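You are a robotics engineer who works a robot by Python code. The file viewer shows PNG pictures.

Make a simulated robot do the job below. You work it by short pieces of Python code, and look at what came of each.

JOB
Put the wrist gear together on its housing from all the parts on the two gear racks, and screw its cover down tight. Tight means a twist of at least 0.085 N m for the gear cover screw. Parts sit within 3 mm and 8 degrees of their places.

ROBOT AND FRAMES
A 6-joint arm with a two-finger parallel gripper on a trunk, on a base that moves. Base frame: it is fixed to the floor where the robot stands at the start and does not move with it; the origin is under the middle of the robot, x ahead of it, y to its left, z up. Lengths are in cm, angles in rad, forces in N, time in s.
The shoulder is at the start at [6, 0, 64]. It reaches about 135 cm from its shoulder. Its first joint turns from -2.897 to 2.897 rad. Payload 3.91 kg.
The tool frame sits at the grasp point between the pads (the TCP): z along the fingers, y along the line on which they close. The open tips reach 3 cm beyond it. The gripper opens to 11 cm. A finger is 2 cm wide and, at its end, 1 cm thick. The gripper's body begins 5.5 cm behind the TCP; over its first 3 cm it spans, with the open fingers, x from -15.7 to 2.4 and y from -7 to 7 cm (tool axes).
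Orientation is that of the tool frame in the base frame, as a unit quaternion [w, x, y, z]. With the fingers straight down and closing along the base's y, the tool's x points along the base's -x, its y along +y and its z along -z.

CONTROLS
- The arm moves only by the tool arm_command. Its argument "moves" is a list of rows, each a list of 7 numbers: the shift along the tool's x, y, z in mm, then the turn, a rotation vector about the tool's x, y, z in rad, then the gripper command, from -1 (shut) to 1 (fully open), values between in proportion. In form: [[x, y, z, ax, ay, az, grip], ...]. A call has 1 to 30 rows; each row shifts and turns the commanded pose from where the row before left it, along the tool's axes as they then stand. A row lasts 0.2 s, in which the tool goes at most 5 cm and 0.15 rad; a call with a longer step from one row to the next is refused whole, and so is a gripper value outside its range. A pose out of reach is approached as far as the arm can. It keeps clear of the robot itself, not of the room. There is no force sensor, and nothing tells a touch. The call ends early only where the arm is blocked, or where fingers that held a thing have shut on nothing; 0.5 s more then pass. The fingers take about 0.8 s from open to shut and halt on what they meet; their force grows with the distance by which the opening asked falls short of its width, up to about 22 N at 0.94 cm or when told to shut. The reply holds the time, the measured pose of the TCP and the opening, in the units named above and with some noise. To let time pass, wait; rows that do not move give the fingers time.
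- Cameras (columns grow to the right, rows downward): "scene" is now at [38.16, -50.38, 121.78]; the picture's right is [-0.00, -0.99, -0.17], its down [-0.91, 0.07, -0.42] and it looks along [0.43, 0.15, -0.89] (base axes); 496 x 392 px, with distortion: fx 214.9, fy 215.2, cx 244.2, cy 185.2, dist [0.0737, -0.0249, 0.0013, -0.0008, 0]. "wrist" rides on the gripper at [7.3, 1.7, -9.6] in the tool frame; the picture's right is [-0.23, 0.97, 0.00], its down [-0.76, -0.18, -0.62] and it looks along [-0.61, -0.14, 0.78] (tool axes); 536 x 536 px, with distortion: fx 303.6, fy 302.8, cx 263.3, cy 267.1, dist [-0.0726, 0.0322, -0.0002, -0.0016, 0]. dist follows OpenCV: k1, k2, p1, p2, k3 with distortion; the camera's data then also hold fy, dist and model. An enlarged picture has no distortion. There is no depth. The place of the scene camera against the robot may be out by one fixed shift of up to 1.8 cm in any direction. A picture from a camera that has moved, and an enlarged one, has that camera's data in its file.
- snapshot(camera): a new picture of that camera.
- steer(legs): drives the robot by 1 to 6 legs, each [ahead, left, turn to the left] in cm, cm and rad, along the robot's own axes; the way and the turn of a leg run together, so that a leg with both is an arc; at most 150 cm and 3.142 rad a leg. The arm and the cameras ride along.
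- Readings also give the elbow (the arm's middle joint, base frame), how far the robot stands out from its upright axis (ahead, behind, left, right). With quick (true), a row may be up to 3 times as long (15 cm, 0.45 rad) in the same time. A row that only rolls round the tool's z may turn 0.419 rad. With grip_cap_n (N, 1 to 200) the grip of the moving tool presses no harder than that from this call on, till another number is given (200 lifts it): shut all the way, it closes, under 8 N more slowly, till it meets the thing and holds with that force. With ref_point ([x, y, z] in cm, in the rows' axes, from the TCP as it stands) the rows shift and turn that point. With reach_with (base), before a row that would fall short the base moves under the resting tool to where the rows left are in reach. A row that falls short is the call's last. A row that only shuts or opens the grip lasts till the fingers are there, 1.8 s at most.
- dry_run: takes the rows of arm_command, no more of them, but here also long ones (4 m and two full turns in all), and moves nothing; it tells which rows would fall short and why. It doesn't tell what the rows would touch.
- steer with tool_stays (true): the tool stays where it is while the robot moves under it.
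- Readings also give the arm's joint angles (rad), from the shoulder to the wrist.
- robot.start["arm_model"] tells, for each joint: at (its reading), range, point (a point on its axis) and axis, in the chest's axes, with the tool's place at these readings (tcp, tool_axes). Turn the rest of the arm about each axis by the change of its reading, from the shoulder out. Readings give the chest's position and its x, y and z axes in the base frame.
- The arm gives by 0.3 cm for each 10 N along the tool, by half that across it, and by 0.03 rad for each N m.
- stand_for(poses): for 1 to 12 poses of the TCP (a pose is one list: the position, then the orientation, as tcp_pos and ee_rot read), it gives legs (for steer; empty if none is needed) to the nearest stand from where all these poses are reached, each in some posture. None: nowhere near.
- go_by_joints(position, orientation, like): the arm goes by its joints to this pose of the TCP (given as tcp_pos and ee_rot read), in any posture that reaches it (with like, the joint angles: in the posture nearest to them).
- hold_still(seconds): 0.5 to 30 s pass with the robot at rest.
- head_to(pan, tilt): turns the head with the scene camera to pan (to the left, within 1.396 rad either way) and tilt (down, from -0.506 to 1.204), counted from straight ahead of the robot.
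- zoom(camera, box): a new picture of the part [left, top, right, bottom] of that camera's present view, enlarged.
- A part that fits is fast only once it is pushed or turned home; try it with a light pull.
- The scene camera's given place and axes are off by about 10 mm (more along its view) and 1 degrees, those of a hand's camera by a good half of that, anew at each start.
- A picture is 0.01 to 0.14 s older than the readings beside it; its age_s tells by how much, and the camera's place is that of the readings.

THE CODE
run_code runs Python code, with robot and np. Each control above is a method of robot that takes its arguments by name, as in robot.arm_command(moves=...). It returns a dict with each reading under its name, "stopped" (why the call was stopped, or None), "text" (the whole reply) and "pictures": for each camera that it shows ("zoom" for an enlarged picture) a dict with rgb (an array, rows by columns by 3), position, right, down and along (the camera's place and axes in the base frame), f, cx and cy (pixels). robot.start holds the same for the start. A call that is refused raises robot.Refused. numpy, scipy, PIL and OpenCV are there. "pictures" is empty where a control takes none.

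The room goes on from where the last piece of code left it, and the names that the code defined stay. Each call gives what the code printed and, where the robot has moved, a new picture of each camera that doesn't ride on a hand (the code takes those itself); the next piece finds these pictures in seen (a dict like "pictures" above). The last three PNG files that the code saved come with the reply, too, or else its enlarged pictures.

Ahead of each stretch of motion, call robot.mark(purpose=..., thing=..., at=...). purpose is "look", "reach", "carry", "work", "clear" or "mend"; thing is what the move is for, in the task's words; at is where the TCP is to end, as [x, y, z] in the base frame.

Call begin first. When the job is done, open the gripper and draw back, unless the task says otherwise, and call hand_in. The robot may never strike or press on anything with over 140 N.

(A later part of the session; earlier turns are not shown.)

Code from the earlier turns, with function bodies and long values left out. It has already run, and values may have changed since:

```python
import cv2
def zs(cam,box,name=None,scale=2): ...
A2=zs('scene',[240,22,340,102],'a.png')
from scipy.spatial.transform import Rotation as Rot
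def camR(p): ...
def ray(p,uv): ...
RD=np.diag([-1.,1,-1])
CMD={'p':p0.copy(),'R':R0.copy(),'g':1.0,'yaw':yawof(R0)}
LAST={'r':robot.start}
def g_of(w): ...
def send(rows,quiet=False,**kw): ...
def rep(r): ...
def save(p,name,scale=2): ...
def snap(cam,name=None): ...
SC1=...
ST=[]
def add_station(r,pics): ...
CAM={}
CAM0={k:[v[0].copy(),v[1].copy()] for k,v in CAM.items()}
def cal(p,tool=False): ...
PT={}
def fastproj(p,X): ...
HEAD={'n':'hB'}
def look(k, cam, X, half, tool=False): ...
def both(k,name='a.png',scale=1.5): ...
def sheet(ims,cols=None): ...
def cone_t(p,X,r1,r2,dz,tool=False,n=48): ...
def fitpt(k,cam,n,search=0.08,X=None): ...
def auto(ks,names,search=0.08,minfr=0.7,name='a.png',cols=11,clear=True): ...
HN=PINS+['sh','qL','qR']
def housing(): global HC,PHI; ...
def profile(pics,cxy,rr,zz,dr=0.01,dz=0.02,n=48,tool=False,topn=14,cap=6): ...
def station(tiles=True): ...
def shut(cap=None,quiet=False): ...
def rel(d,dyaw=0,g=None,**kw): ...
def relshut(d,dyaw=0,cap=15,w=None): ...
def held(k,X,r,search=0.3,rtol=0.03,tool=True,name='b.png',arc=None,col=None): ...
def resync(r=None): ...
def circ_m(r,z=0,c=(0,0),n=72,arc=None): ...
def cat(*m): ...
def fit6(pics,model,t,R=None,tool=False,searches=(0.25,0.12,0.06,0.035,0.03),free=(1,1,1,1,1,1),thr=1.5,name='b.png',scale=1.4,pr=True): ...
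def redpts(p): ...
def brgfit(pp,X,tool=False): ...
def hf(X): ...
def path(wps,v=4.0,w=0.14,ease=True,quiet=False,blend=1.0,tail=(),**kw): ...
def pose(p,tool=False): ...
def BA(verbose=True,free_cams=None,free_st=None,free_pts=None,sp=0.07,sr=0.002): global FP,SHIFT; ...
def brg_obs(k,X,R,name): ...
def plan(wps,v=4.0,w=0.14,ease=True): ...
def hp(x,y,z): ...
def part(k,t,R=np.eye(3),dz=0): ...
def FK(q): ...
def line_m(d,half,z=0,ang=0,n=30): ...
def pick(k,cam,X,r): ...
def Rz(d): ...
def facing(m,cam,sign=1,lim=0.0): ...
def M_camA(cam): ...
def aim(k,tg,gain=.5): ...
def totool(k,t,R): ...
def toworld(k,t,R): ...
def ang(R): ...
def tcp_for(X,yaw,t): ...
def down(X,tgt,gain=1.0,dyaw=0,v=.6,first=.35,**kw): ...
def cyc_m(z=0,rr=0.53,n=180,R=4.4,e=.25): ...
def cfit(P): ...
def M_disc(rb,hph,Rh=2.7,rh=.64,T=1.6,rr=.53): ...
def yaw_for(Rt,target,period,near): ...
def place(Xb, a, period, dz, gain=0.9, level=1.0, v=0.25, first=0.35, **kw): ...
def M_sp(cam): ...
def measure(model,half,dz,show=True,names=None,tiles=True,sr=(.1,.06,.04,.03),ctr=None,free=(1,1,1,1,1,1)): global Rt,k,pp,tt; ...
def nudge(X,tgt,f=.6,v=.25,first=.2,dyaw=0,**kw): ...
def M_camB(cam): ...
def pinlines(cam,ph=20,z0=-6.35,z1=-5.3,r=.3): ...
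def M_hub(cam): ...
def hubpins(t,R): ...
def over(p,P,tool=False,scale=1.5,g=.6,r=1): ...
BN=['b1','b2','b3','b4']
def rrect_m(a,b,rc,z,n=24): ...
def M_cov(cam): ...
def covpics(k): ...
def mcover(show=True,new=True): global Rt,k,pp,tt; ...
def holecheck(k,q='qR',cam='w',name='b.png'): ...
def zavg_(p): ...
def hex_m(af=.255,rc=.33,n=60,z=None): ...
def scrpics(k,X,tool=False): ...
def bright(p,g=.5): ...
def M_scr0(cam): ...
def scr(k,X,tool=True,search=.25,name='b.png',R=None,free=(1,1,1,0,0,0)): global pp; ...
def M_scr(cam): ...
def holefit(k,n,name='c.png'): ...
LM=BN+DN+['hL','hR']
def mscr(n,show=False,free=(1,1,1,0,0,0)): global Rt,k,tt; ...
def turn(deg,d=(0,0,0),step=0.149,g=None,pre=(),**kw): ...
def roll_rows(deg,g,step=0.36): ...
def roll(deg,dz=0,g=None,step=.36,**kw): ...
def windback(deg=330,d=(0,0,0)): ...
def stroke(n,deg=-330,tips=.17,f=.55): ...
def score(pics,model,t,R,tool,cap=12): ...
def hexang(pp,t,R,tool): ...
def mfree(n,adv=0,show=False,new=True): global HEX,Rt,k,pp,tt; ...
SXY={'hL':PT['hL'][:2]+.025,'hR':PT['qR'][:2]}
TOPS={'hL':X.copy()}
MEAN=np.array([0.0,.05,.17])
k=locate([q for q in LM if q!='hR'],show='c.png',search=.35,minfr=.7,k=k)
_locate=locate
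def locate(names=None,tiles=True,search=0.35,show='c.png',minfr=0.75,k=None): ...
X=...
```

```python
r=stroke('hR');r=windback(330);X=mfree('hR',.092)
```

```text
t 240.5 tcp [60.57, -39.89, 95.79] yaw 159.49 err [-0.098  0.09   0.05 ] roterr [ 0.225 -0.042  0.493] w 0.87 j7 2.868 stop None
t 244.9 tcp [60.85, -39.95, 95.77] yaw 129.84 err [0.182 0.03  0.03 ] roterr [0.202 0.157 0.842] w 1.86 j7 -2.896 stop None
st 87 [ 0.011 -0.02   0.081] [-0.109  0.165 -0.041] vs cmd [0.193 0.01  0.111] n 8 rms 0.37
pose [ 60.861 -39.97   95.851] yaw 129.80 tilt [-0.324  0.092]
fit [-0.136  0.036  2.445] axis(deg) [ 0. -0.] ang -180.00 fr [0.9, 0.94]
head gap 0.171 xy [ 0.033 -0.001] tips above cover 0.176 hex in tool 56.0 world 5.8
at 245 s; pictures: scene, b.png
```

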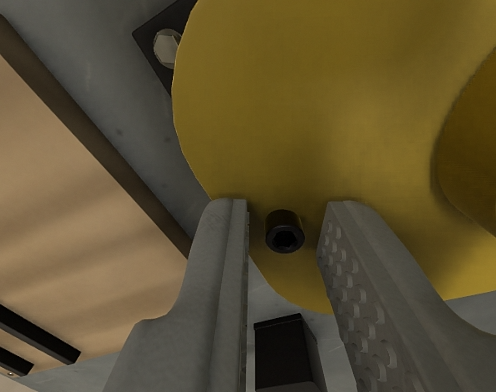

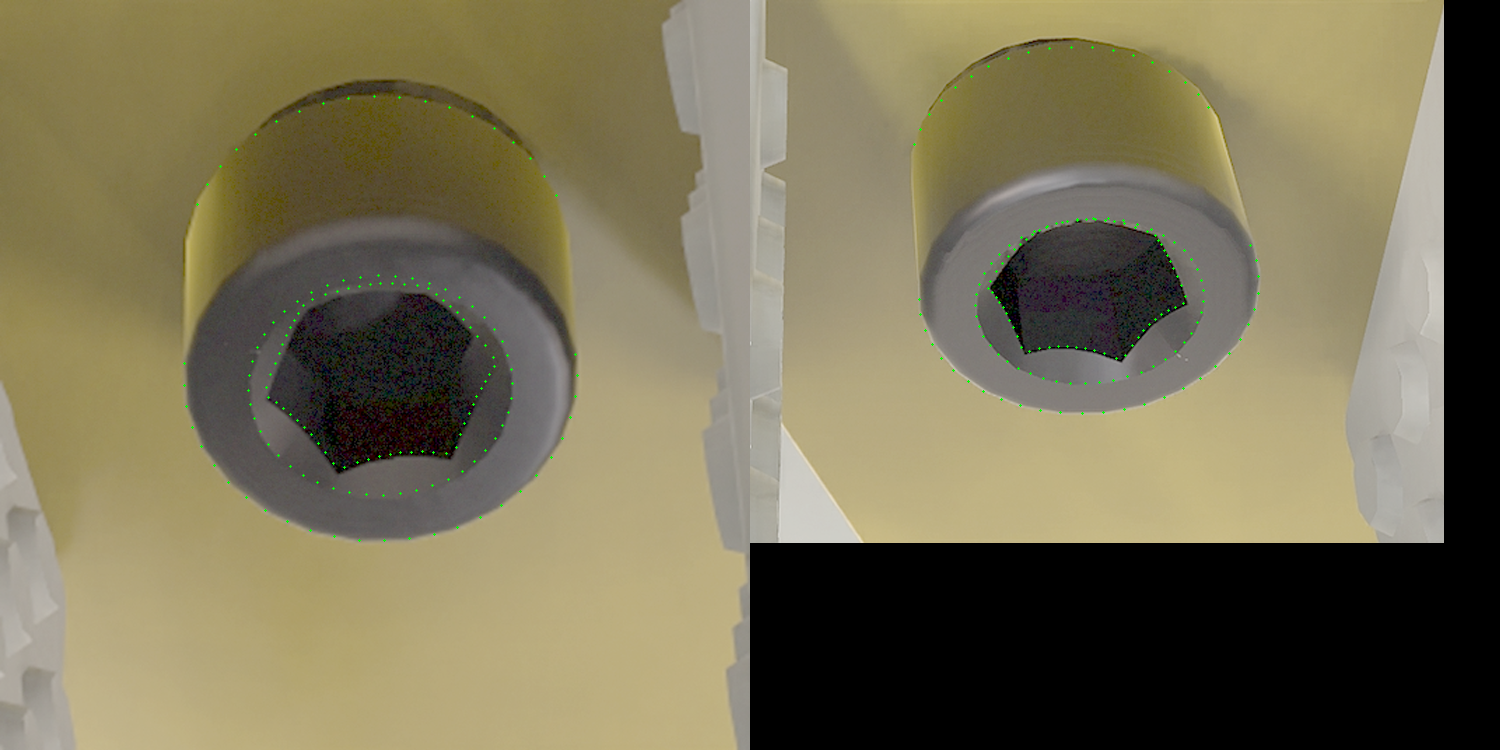

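```python
def M_rim(cam):
    a=np.degrees(np.arctan2(cam[1],cam[0]));return cat(circ_m(.428,0,n=30,arc=(a-55,a+55)),circ_m(.33,-.1,n=20,arc=(a-40,a+40)))
for kk,t0 in ((85,[.03,.036,2.268]),(84,[-.084,-.052,2.148])):
    ps=[bright(p) for p in ST[kk]['pics'][-2:]]
    t1,_=fit6(ps,M_scr0,np.array(t0),RD,True,(.03,.02,.015),(1,1,1,0,0,0),name=None)
    h0=totool(kk,PT['hR']+[.02,0,.02],np.eye(3))[0]
    h1,_=fit6(ps,M_rim,h0,RD,True,(.04,.02,.015),(1,1,1,0,0,0),name='b.png')
    print(kk,'gap',h1[2]-t1[2]-.6,'hole world',toworld(kk,h1,RD)[0])
print(PT['hL'],PT['hR'],TOPS)
```

```text
fit [0.029 0.036 2.267] axis(deg) [0. 0.] ang -180.00 fr [0.9, 0.93]
fit [0.053 0.053 3.18 ] axis(deg) [ 0. -0.] ang -180.00 fr [1.0, 0.68]
85 gap 0.31290616558390083 hole world [ 60.725 -39.908  92.678]
fit [-0.084 -0.052  2.148] axis(deg) [ 0. -0.] ang -180.00 fr [0.93, 0.98]
fit [-0.065 -0.03   3.152] axis(deg) [0. 0.] ang -180.00 fr [1.0, 0.12]
84 gap 0.4036648079454582 hole world [ 60.723 -39.905  92.674]
[ 65.86  -28.17   92.635] [ 60.7   -39.883  92.635] {'hL': array([ 65.881, -28.147,  93.264])}
at 245 s; pictures: b.png
```

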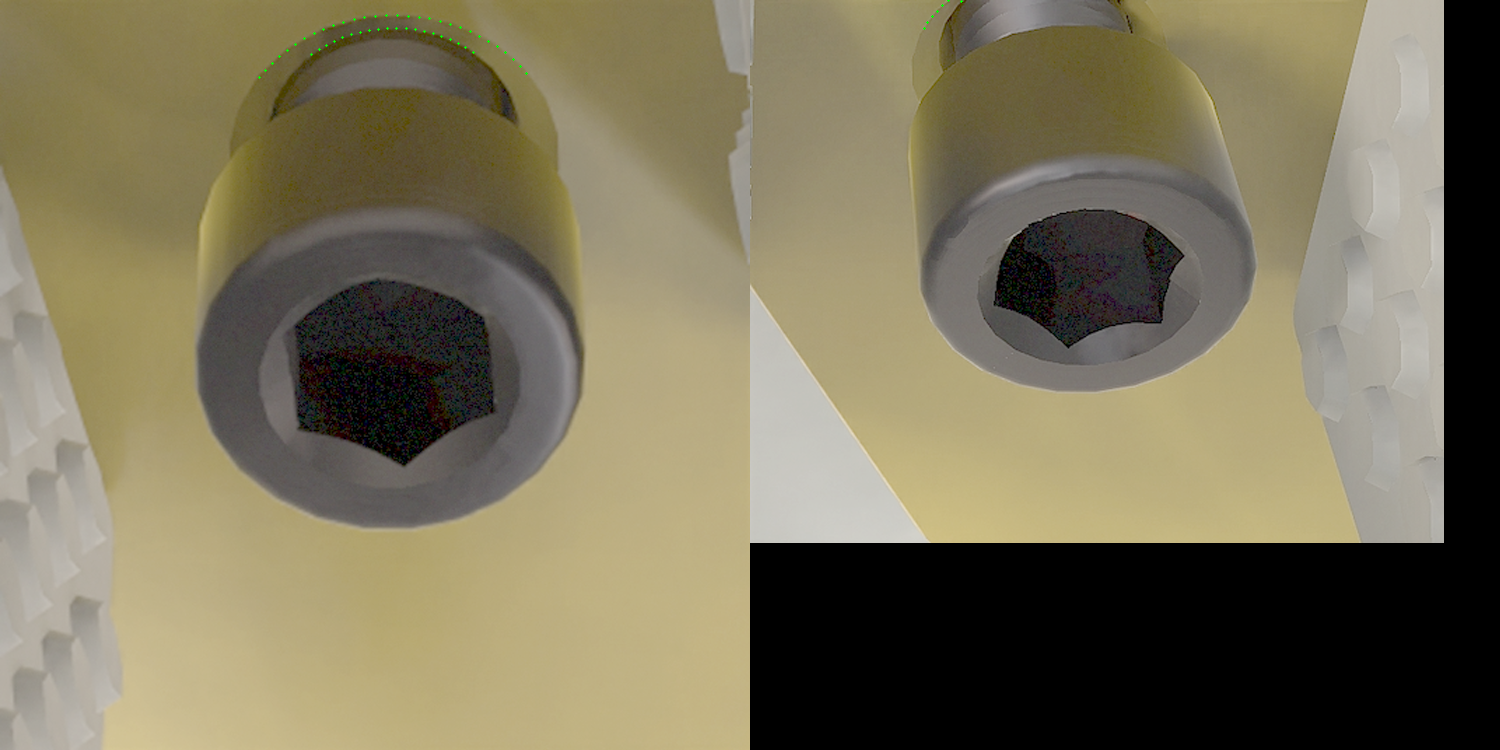

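```python
r=stroke('hR')
k=locate([q for q in LM if q!='hR'],show=None,search=.3,minfr=.8);both(k)
pp=[bright(p) for p in scrpics(k,np.r_[SXY['hR'],PT['hR'][2]+.6+.08])]
tt=totool(k,np.r_[SXY['hR'],PT['hR'][2]+.6+.08],np.eye(3))[0]
X=mfree('hR',0,new=False);TOPS['hR']=X.copy()
print(type(A2),type(SC1[5]))
save(sheet([A2,SC1[5]]),'c.png',1.5)
```

```text
t 249.5 tcp [60.75, -39.96, 95.83] yaw 159.49 err [ 0.145 -0.025  0.09 ] roterr [ 0.204 -0.154  0.493] w 0.9 j7 2.866 stop None
st 88 [ 0.025  0.072 -0.013] [-0.03   0.054  0.003] vs cmd [0.171 0.047 0.078] n 11 rms 0.34
pose [ 60.775 -39.888  95.817] yaw 159.50 tilt [0.099 0.175]
fit [-0.054 -0.002  2.508] axis(deg) [ 0. -0.] ang -180.00 fr [0.75, 0.93]
head gap 0.074 xy [0.03  0.024] tips above cover 0.142 hex in tool 55.0 world 34.5
<class 'dict'> <class 'dict'>
at 249 s; pictures: scene, a.png, b.png, c.png
```

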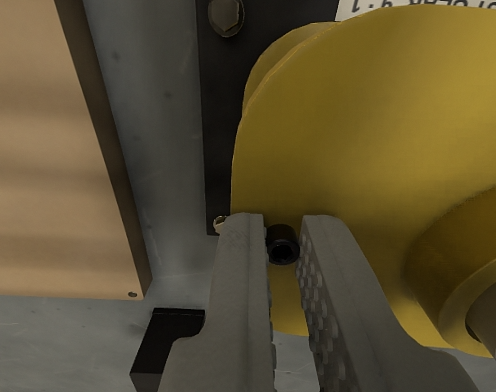

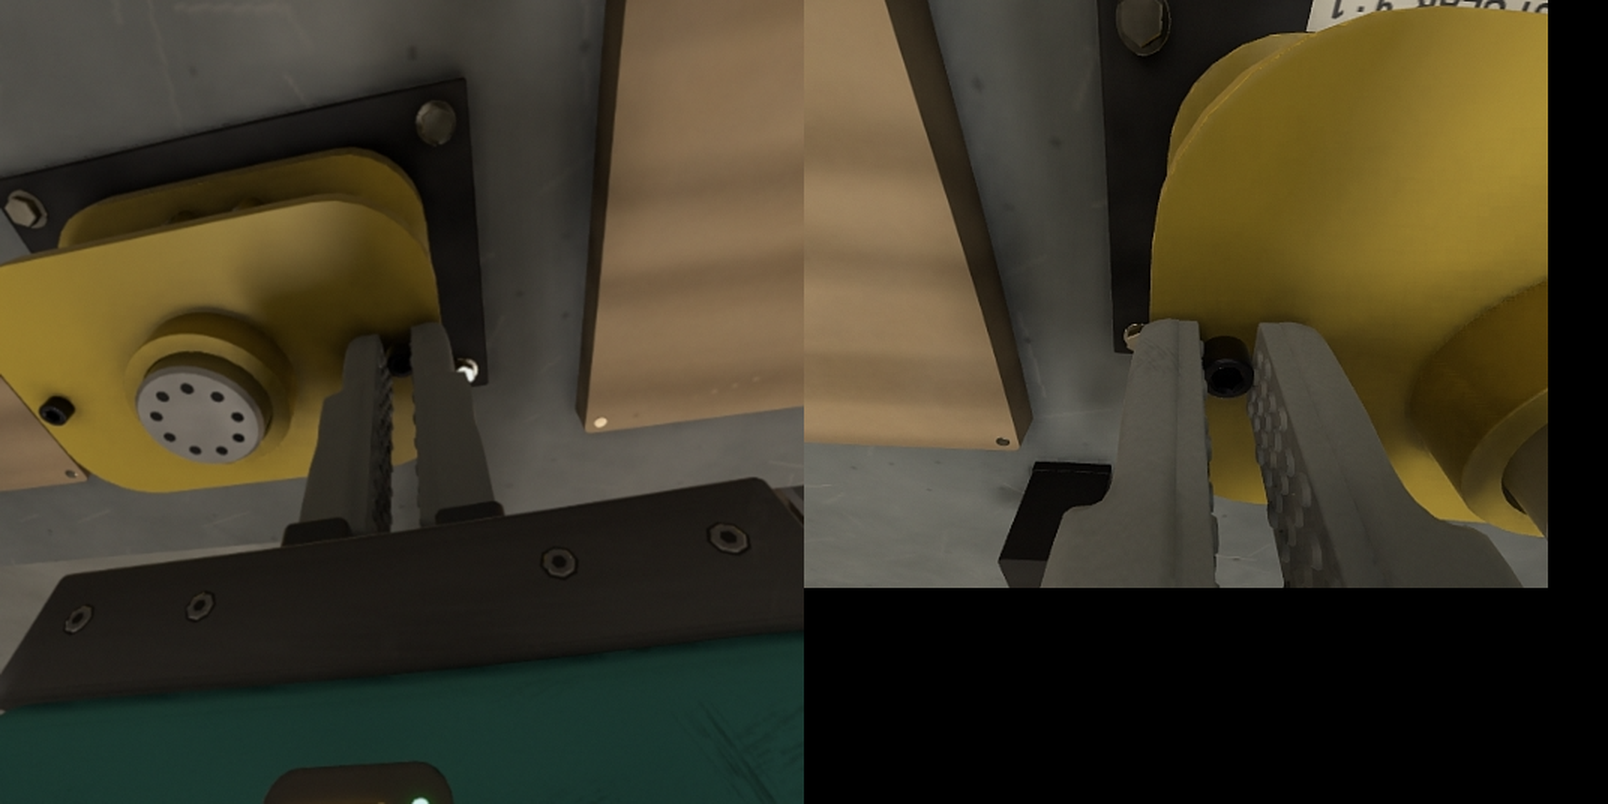

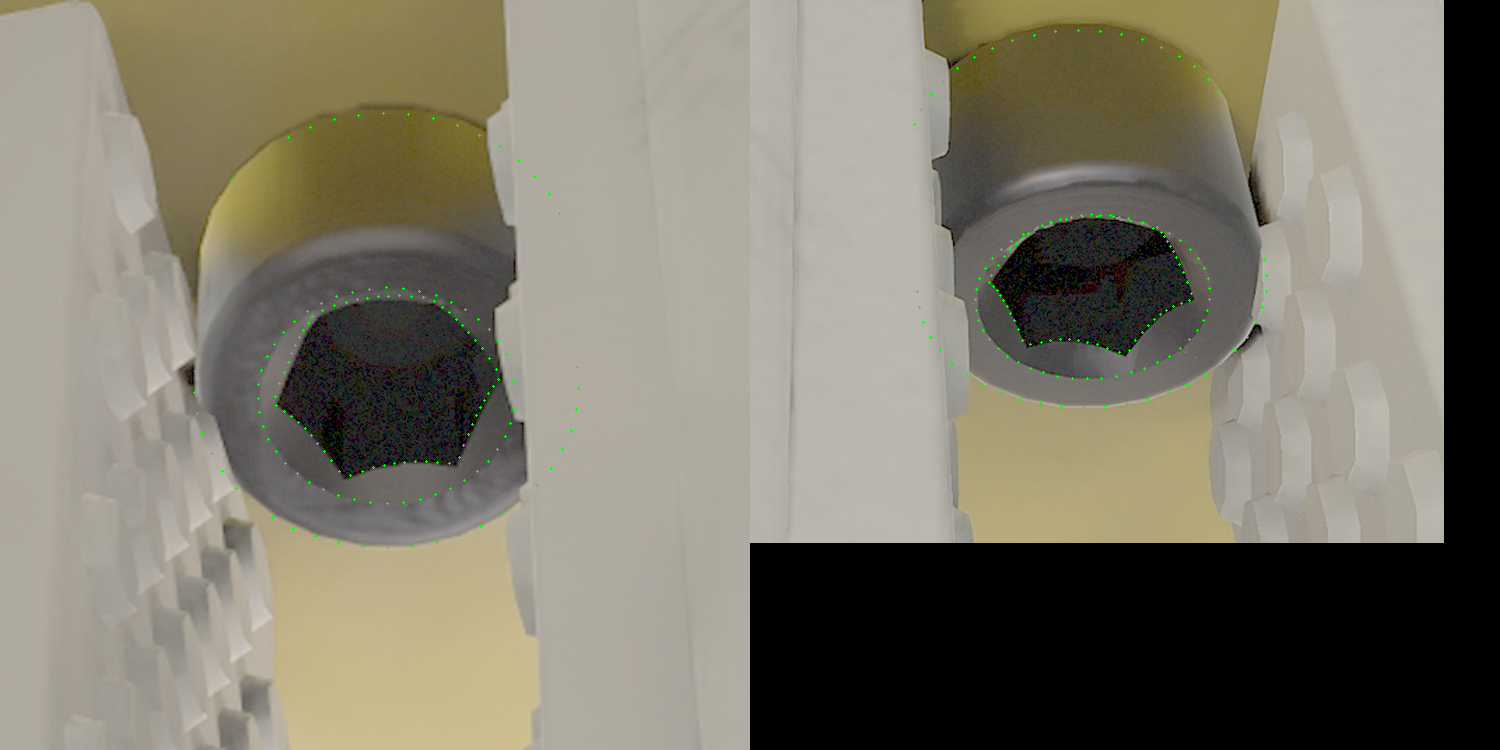

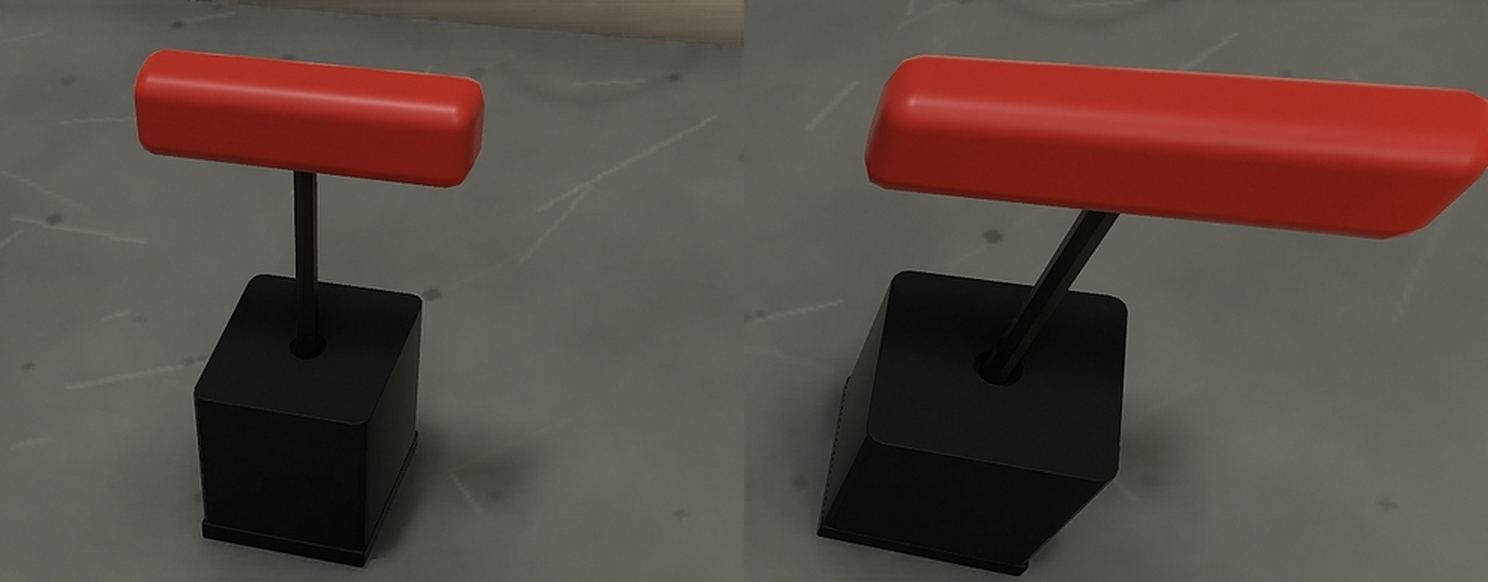

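```python
from scipy.optimize import least_squares
def redc(p,step=6):
    a=cv2.GaussianBlur(p['rgb'],(0,0),.8).astype(float);q=(a[...,0]-a[...,1])/(a[...,0]+a[...,1]+12)
    m=(q>.3).astype(np.uint8);m=cv2.morphologyEx(m,cv2.MORPH_OPEN,np.ones((3,3),np.uint8));cs,_=cv2.findContours(m,cv2.RETR_EXTERNAL,cv2.CHAIN_APPROX_NONE)
    H,W=m.shape;out=[c[::step,0].astype(float) for c in cs if cv2.contourArea(c)>150]
    if not out: return np.zeros((0,2))
    c=np.vstack(out);return c[(c>3).all(1)&(c[:,0]<W-4)&(c[:,1]<H-4)]
def raybox(o,V,h):
    # smallest signed distance of each ray to the box of half sizes h
    t0=-(V@o);lo=t0-6;hi=t0+6
    def sd(t):
        q=abs(o+V*t[:,None])-h;return np.linalg.norm(np.maximum(q,0),axis=1)+np.minimum(q.max(1),0)
    for _ in range(42):
        a=lo+(hi-lo)*.382;b=lo+(hi-lo)*.618;m=sd(a)<sd(b);hi=np.where(m,b,hi);lo=np.where(m,lo,a)
    return sd((lo+hi)/2)
K0=np.array([76.35,-53.95,95.8]);cand=[]
for kk,s in enumerate(ST):
    for p in s['pics']:
        try: c=cal(p)
        except Exception as e: continue
        uv=fastproj(c,K0[None]+np.array([[0,0,0],[1.6,3.6,0],[-1.6,-3.6,0]]));H,W=p['rgb'].shape[:2]
        if ((uv>0).all(1)&(uv[:,0]<W)&(uv[:,1]<H)).any() and p['f']>500:
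            n=len(redc(p))
            if n>40: cand.append((kk,p['cam'],n,p))
print([(a,b,c) for a,b,c,d in cand])
dat=[(cal(p),redc(p)) for a,b,c,p in cand];dat=[(np.array(c['position']),ray(c,uv)) for c,uv in dat]
def res(x,dat):
    R=Rot.from_rotvec(x[3:6]).as_matrix();return np.concatenate([raybox(R.T@(o-x[:3]),V@R,x[6:9]-x[9])-x[9] for o,V in dat])
s=least_squares(res,np.r_[K0,0,0,1.15,4.5,1.1,1.1,.5],args=(dat,),loss='cauchy',f_scale=.08,diff_step=None,x_scale=.1)
KH=s.x;R=Rot.from_rotvec(s.x[3:6]).as_matrix();print(s.x,np.median(abs(s.fun)),'az',np.degrees(np.arctan2(R[1,0],R[0,0])),'axis',np.degrees(R[:2,2]))
save(sheet([cv2.resize(bright(p)['rgb'],None,fx=.5,fy=.5) for a,b,c,p in cand[-30:]],6),'a.png',1)
```

```text
[(0, 'hA', 93), (1, 'hA', 145)]
[ 76.328 -53.964  96.181  -0.014  -0.006   1.153   4.133   0.772   0.962   0.48 ] 0.0077091572404163755 az 66.07149527494859 axis [-0.681  0.484]
at 249 s; pictures: a.png
```

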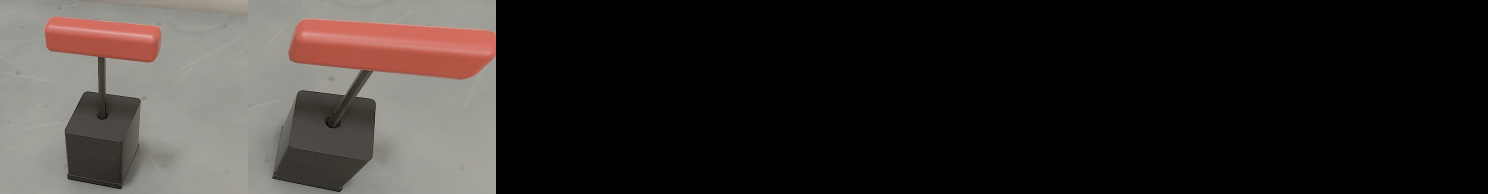

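```python
c=CMD['p'].copy();KY=66.1-180
robot.mark(purpose='reach',thing='hex key',at=[76.33,-53.96,96.6])
send([np.r_[np.zeros(6),g_of(2.6)]],quiet=True)
tg=np.r_[KH[:2],102.0]-MEAN
r=path([(c+[0,0,1.6],None,None),(c+[4.5,-4,6.2],-175,g_of(3.2)),(tg+[-2,1.8,.6],KY-6,g_of(3.6)),(tg,KY,None)],v=3.0)
k=station();both(k)
```

```text
t 253.4 tcp [76.56, -53.64, 102.12] yaw -113.26 err [0.232 0.374 0.29 ] roterr [ 0.159 -0.034  0.644] w 3.48 j7 1.325 stop None
at 253 s; pictures: scene, a.png
```

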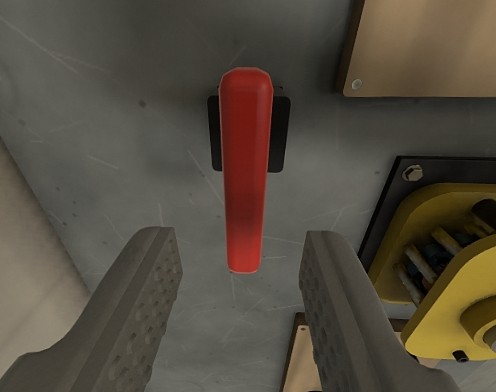

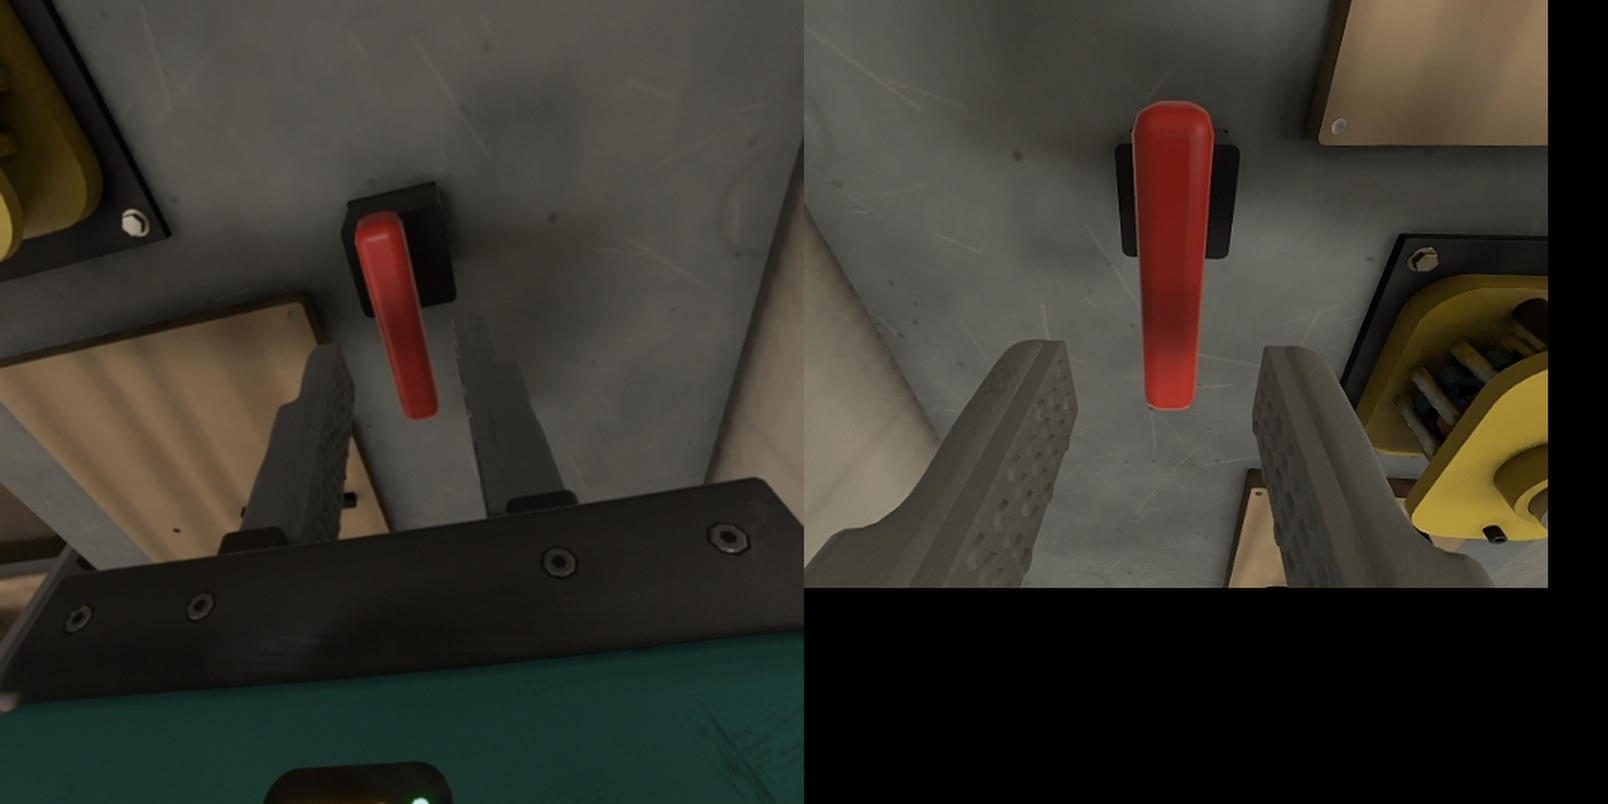

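```python
k=locate(BN,show=None,search=.5,minfr=.75,k=k);kK=k
def redpics(k,tool): 
    out=[]
    for p in ST[k]['pics']:
        if p['f']>500:
            uv=redc(p,10)
            if len(uv)>10:
                c=cal(p,tool);out.append((np.array(c['position']),ray(c,uv),p,uv))
    return out
dw=redpics(k,False)
Rk=Rot.from_rotvec(KH[3:6]).as_matrix()
dw=[(o,V[abs(res(KH,[(o,V)]))<.8]) for o,V,p,uv in dw];dw=[d for d in dw if len(d[1])]
s=least_squares(res,KH,args=(dw+dat*2,),loss='cauchy',f_scale=.03,x_scale=.1)
KW=s.x;R=Rot.from_rotvec(s.x[3:6]).as_matrix();print(s.x,np.median(abs(s.fun)),'az',np.degrees(np.arctan2(R[1,0],R[0,0])),'axis',np.degrees(R[:2,2]))
print([round(float(np.median(abs(res(KW,[d])))),3) for d in dw+dat])
s=least_squares(lambda x:np.r_[res(x,dw),(x[8]-.95)*3],KW,loss='cauchy',f_scale=.02,x_scale=.1)
KW2=s.x;R=Rot.from_rotvec(s.x[3:6]).as_matrix();print(s.x,np.median(abs(s.fun)),'az',np.degrees(np.arctan2(R[1,0],R[0,0])),'axis',np.degrees(R[:2,2]))
print(totool(k,KW2[:3],R)[0])
pz=[look(k,'w',[76.35,-53.95,90.5],3.2),look(k,'h',[76.35,-53.95,90.5],3.6)]
save(sheet([bright(p) for p in pz]),'b.png',1.4)
```

```text
st 89 [ 0.007  0.044 -0.068] [ 0.003 -0.037 -0.028] vs cmd [0.239 0.418 0.222] n 2 rms 0.18
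pose [ 76.567 -53.596 102.052] yaw -113.28 tilt [0.07  0.162]
[ 76.32  -53.968  96.186   0.03    0.024   1.153   4.149   0.758   0.977   0.5  ] 0.008139457760421187 az 66.08816880744112 axis [ 1.995 -0.655]
[0.019, 0.043, 0.015, 0.008, 0.013, 0.011, 0.011, 0.007, 0.005, 0.004, 0.005, 0.004, 0.01, 0.007]
[ 76.324 -53.962  96.2     0.029   0.032   1.153   4.164   0.759   0.951   0.499] 0.006970075285981314 az 66.09200811188474 axis [ 2.296 -0.388]
[-0.45  -0.079  5.85 ]
at 253 s; pictures: b.png
```

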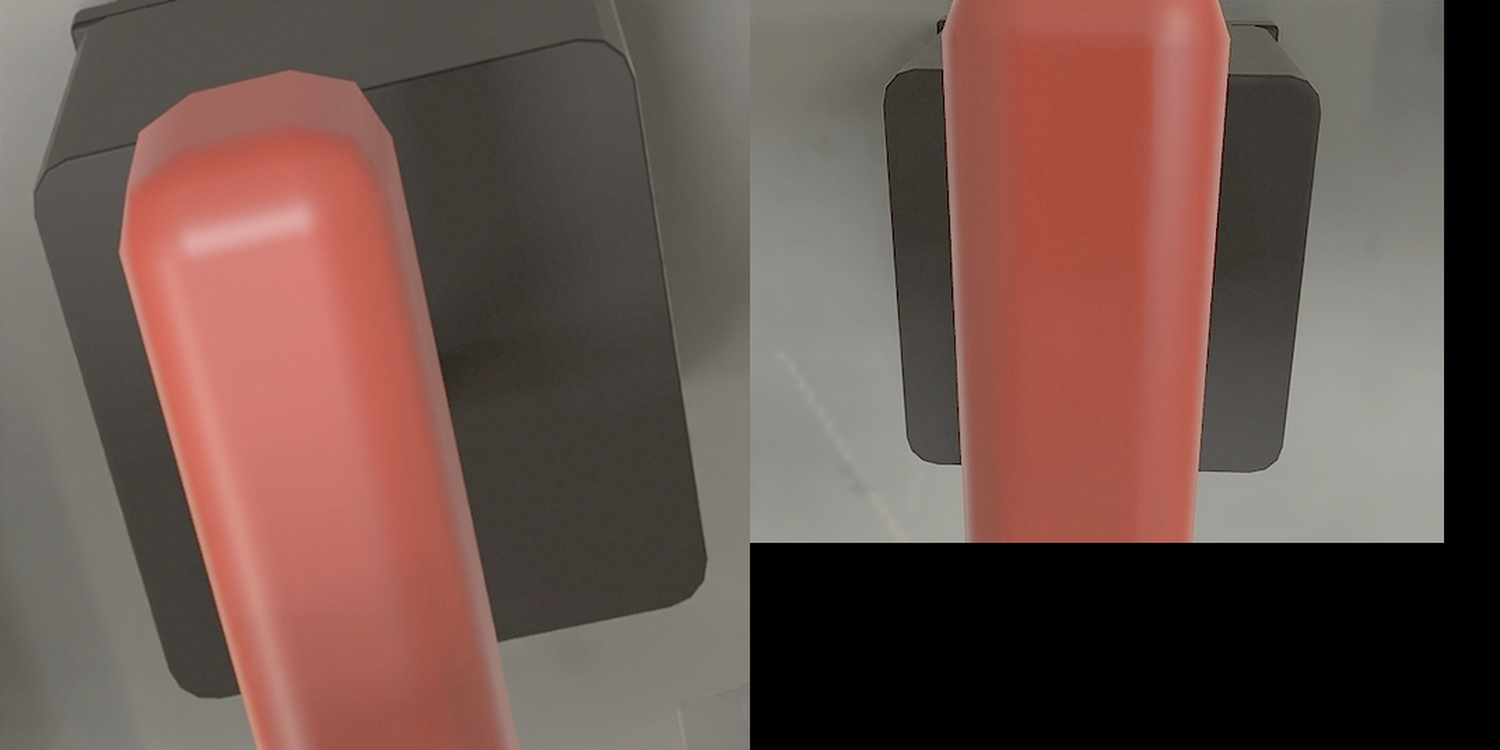

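```python
def M_hold(a): return cat(*[line_m(a,a-.45,0,an,30) for an in (0,90,180,270)])
pzb=[bright(p) for p in pz]+[bright(A2),bright(SC1[5])]
bestv=max(((score(pzb,M_hold(a),np.array([76.33,-53.96,z]),Rz(66.1),False),a,z) for a in np.arange(1.9,2.4,.025) for z in np.arange(89.6,90.3,.05)))
print(bestv)
tH,RH=fit6(pzb,M_hold(bestv[1]),[76.33,-53.96,bestv[2]],Rz(66.1),False,(.1,.06,.04),(1,1,1,0,0,1),name='c.png',scale=1.)
HA=bestv[1]
tg=aim(k,np.r_[KW2[:2],96.65],.6)
r=path([(np.r_[tg[:2],100.6],KY-.3,None),(tg,None,g_of(2.8))],v=1.4)
k=locate(BN,show=None,search=.5,minfr=.75);both(k)
print(totool(k,KW2[:3],np.eye(3))[0])
```

```text
(np.float64(17.346977543591183), np.float64(2.3749999999999982), np.float64(90.19999999999996))
fit [ 76.28  -53.962  90.169] axis(deg) [ 0. -0.] ang 66.18 fr [0.49, 0.48, 0.61, 0.56]
t 254.9 tcp [76.42, -54.07, 96.73] yaw -113.67 err [0.24  0.162 0.281] roterr [0.255 0.028 0.531] w 2.82 j7 1.328 stop None
st 90 [ 0.058 -0.055 -0.024] [-0.048 -0.033 -0.011] vs cmd [0.298 0.108 0.257] n 2 rms 0.59
pose [ 76.478 -54.125  96.706] yaw -113.68 tilt [0.003 0.207]
[ 0.085 -0.206  0.506]
at 255 s; pictures: scene, c.png, a.png
```

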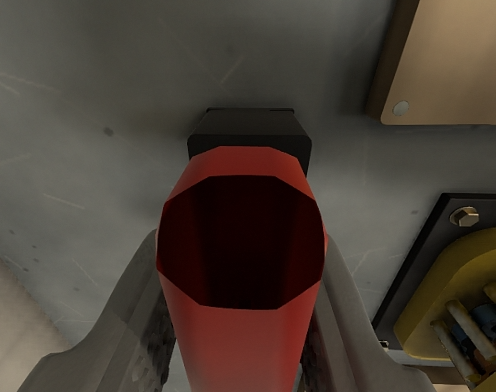

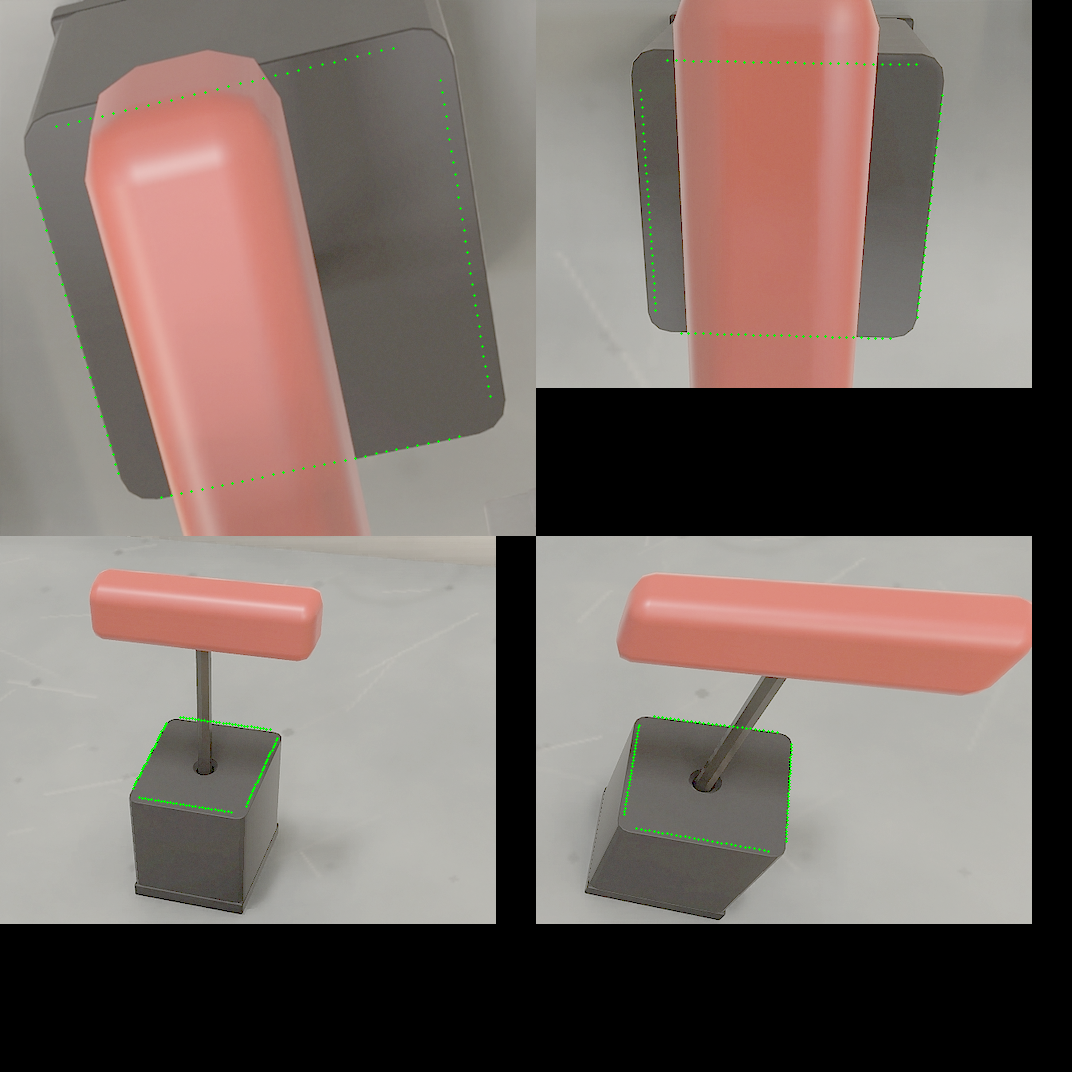

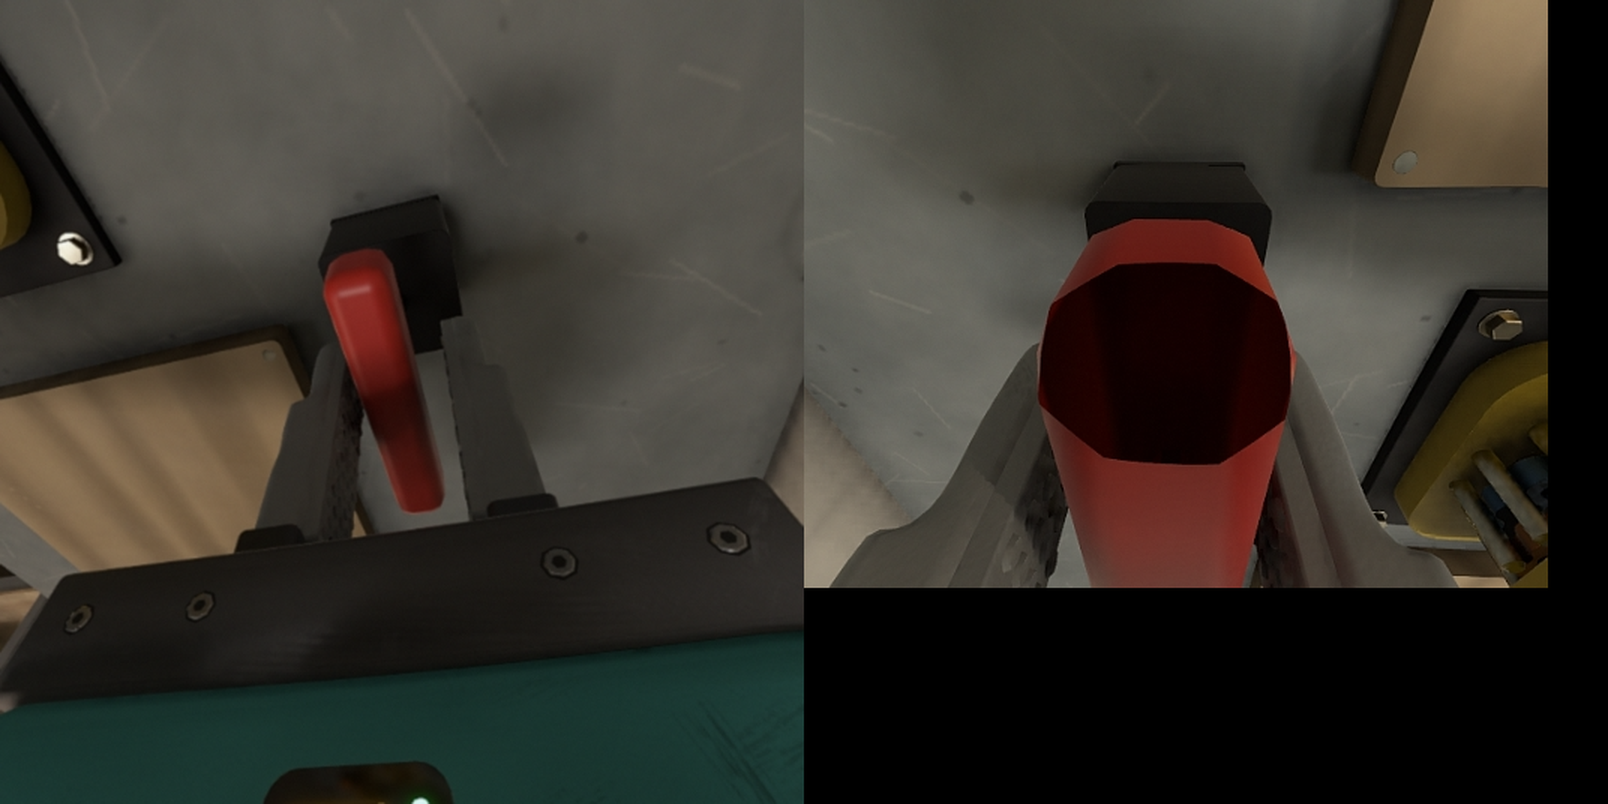

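```python
tH,RH=fit6(pzb,M_hold(2.5),[76.33,-53.96,89.95],Rz(66.1),False,(.15,.1,.06,.04),(1,1,1,0,0,1),name='c.png',scale=1.)
robot.mark(purpose='look',thing='hex key',at=[float(x) for x in ST[k]['p']])
kB=k
r=robot.head_to(pan=0.042,tilt=0.22);LAST['r']=r;print(r['stopped'],r['head pan, tilt']);rep(r)
```

```text
fit [ 76.36  -53.984  89.92 ] axis(deg) [ 0. -0.] ang 66.16 fr [0.4, 0.58, 1.0, 0.97]
None [0.042, 0.22]
t 256.1 tcp [76.54, -54.09, 96.65] yaw -113.67 err [0.36  0.142 0.201] roterr [0.255 0.028 0.531] w 2.82 j7 1.33 stop None
at 256 s; pictures: scene, c.png
```

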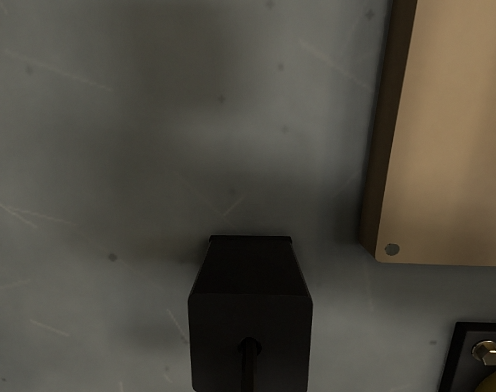

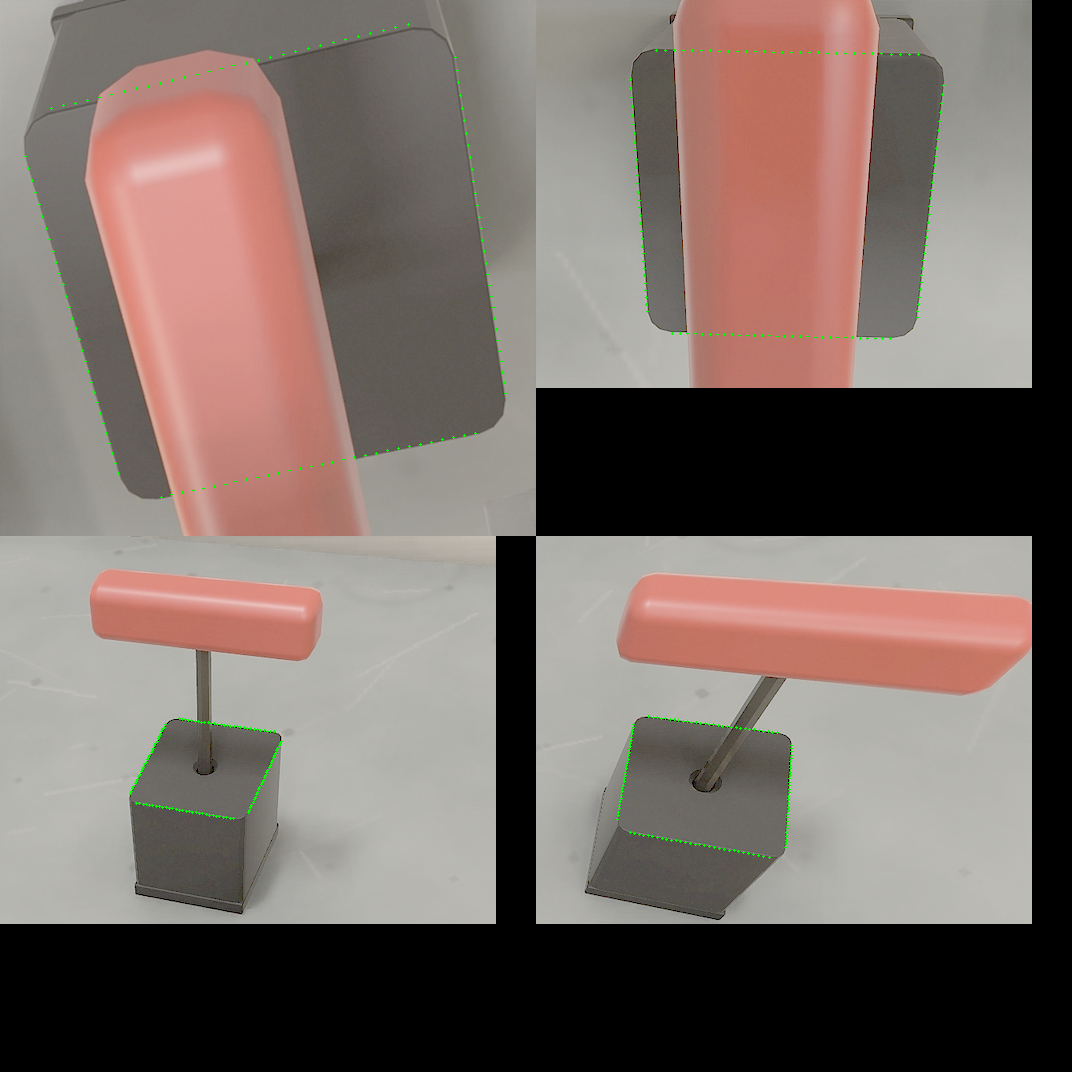

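```python
L=[]
for i in range(4):
    q=robot.snapshot(camera='scene');p=q['pictures']['scene']
    q2=robot.snapshot(camera='wrist');w=q2['pictures']['wrist']
    Rw=camR(w)@CAM0['w'][1].T;pw=np.array(w['position'])-Rw@CAM0['w'][0]
    t_=Rw.T@(np.array(p['position'])-pw);R_=Rw.T@camR(p);L.append((t_,R_));print(t_,R_[:,2],q.get('tcp_pos'),pw)
t0=np.mean([a for a,b in L],0);R0=Rot.from_matrix([b for a,b in L]).mean().as_matrix()
tb,Rb=CAM0['hB'];dt=Rb.T@(CAM['hB'][0]-tb);dR=Rb.T@CAM['hB'][1]
CAM0['hC']=[t0,R0];CAM['hC']=[t0+R0@dt,R0@dR];print(CAM['hC'])
HEAD['n']='hC'
def station(tiles=True):
    r=LAST['r']; w=[snap('wrist')]; h=[snap('scene')]
    if tiles:
        for y in (0,120,240):
            for x in (0,94,188,282,376): w.append(zs('wrist',[x,y,x+160,y+160]))
        for y in (0,88,176,264):
            for x in (0,112,224,334): h.append(zs('scene',[x,y,x+162,y+128]))
    k=add_station(r,[('w',w),(HEAD['n'],h)]); ST[k]['W']=w[0]; ST[k]['H']=h[0]
    return k
k=station();ST[k]['p']=ST[kB]['p'].copy();ST[k]['R']=ST[kB]['R'].copy();kC=k
ph=look(k,'h',tH,3.6);ph2=look(k,'h',tH+[0,0,.5],1.3);pw_=look(k,'w',tH,3.6)
Pm=tH+cat(M_hold(2.5),circ_m(.5,n=30))[0]@RH.T
save(sheet([over(p,Pm,scale=1.2,g=.4) for p in (ph,ph2,pw_)]),'b.png',1)
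```

```text
[-8.021  0.566 -0.427] [0.219 0.043 0.975] None [ 76.373 -54.328  96.642]
[-8.021  0.566 -0.427] [0.219 0.043 0.975] None [ 76.373 -54.328  96.642]
[-8.021  0.566 -0.427] [0.219 0.043 0.975] None [ 76.373 -54.328  96.642]
[-8.021  0.566 -0.427] [0.219 0.043 0.975] None [ 76.373 -54.328  96.642]
[array([-7.45 ,  0.209, -0.578]), array([[ 0.004,  0.972,  0.233],
       [-0.999, -0.004,  0.035],
       [ 0.035, -0.233,  0.972]])]
at 256 s; pictures: b.png
```

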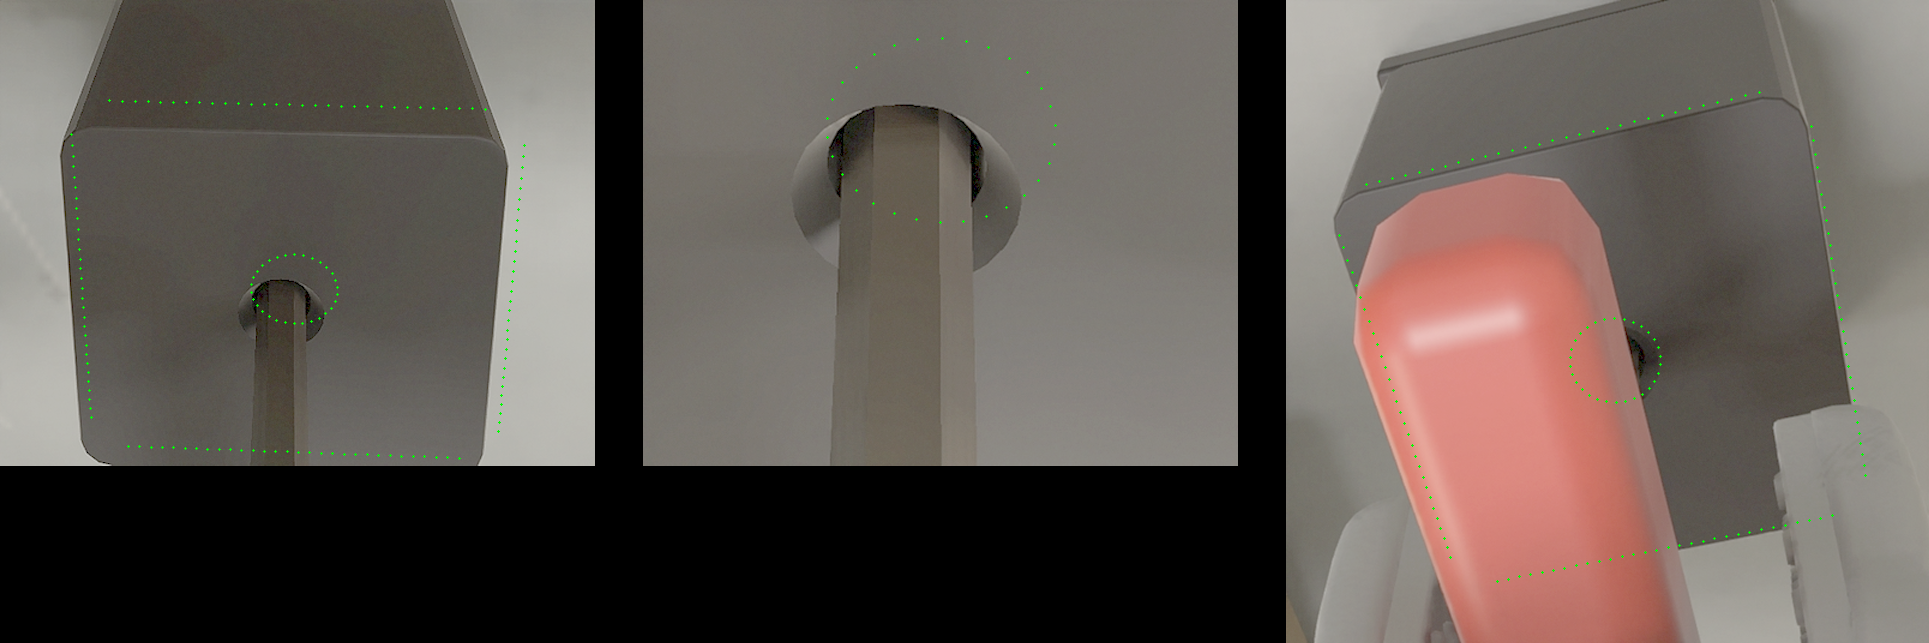

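```python
tb,Rb=CAM['hB'];piv=tb-12.13*Rb[:,2]+2.12*Rb[:,1];Q_=Rot.from_rotvec(Rb[:,0]*.3).as_matrix()
print(piv+Q_@(tb-piv),(Q_@Rb)[:,2],CAM['hC'][1][:,2])
CAM['hC'][0]=piv+Q_@(tb-piv)
save(sheet([over(p,Pm,scale=1.2,g=.4) for p in (ph,ph2)]),'c.png',1)
d=(KW2[:3]-ST[k]['p'])*[.8,.8,0];print(d)
robot.mark(purpose='reach',thing='hex key',at=[float(KW2[0]),float(KW2[1]),96.7])
r=send([np.r_[CMD['R'].T@d*10,0,0,0,g_of(2.3)],np.r_[np.zeros(6),g_of(1.9)],np.r_[np.zeros(6),-1]])
k=station();both(k);kG=k
ph=look(k,'h',tH,3.6);ph2=look(k,'h',tH+[0,0,.5],1.3);pw_=look(k,'w',tH,3.6)
t_,R_=totool(k,tH,RH);t_,R_=fit6([bright(p) for p in (ph,ph2,pw_)],cat(M_hold(2.49),circ_m(.5,n=30)),t_,R_,True,(.25,.15,.08,.04),(1,1,1,0,0,1),scale=1.)
GH=(t_,R_);GCMD=(CMD['p'].copy(),CMD['yaw'])
```

```text
[-7.751  0.043 -0.644] [0.234 0.035 0.972] [0.233 0.035 0.972]
[-0.124  0.13  -0.   ]
t 257.2 tcp [76.39, -53.89, 96.58] yaw -113.67 err [0.333 0.212 0.131] roterr [-0.255 -0.028  0.531] w 1.52 j7 1.332 stop None
fit [0.007 0.025 6.603] axis(deg) [-0.222  0.129] ang 0.32 fr [0.55, 0.14, 0.53]
at 257 s; pictures: scene, c.png, a.png, b.png
```

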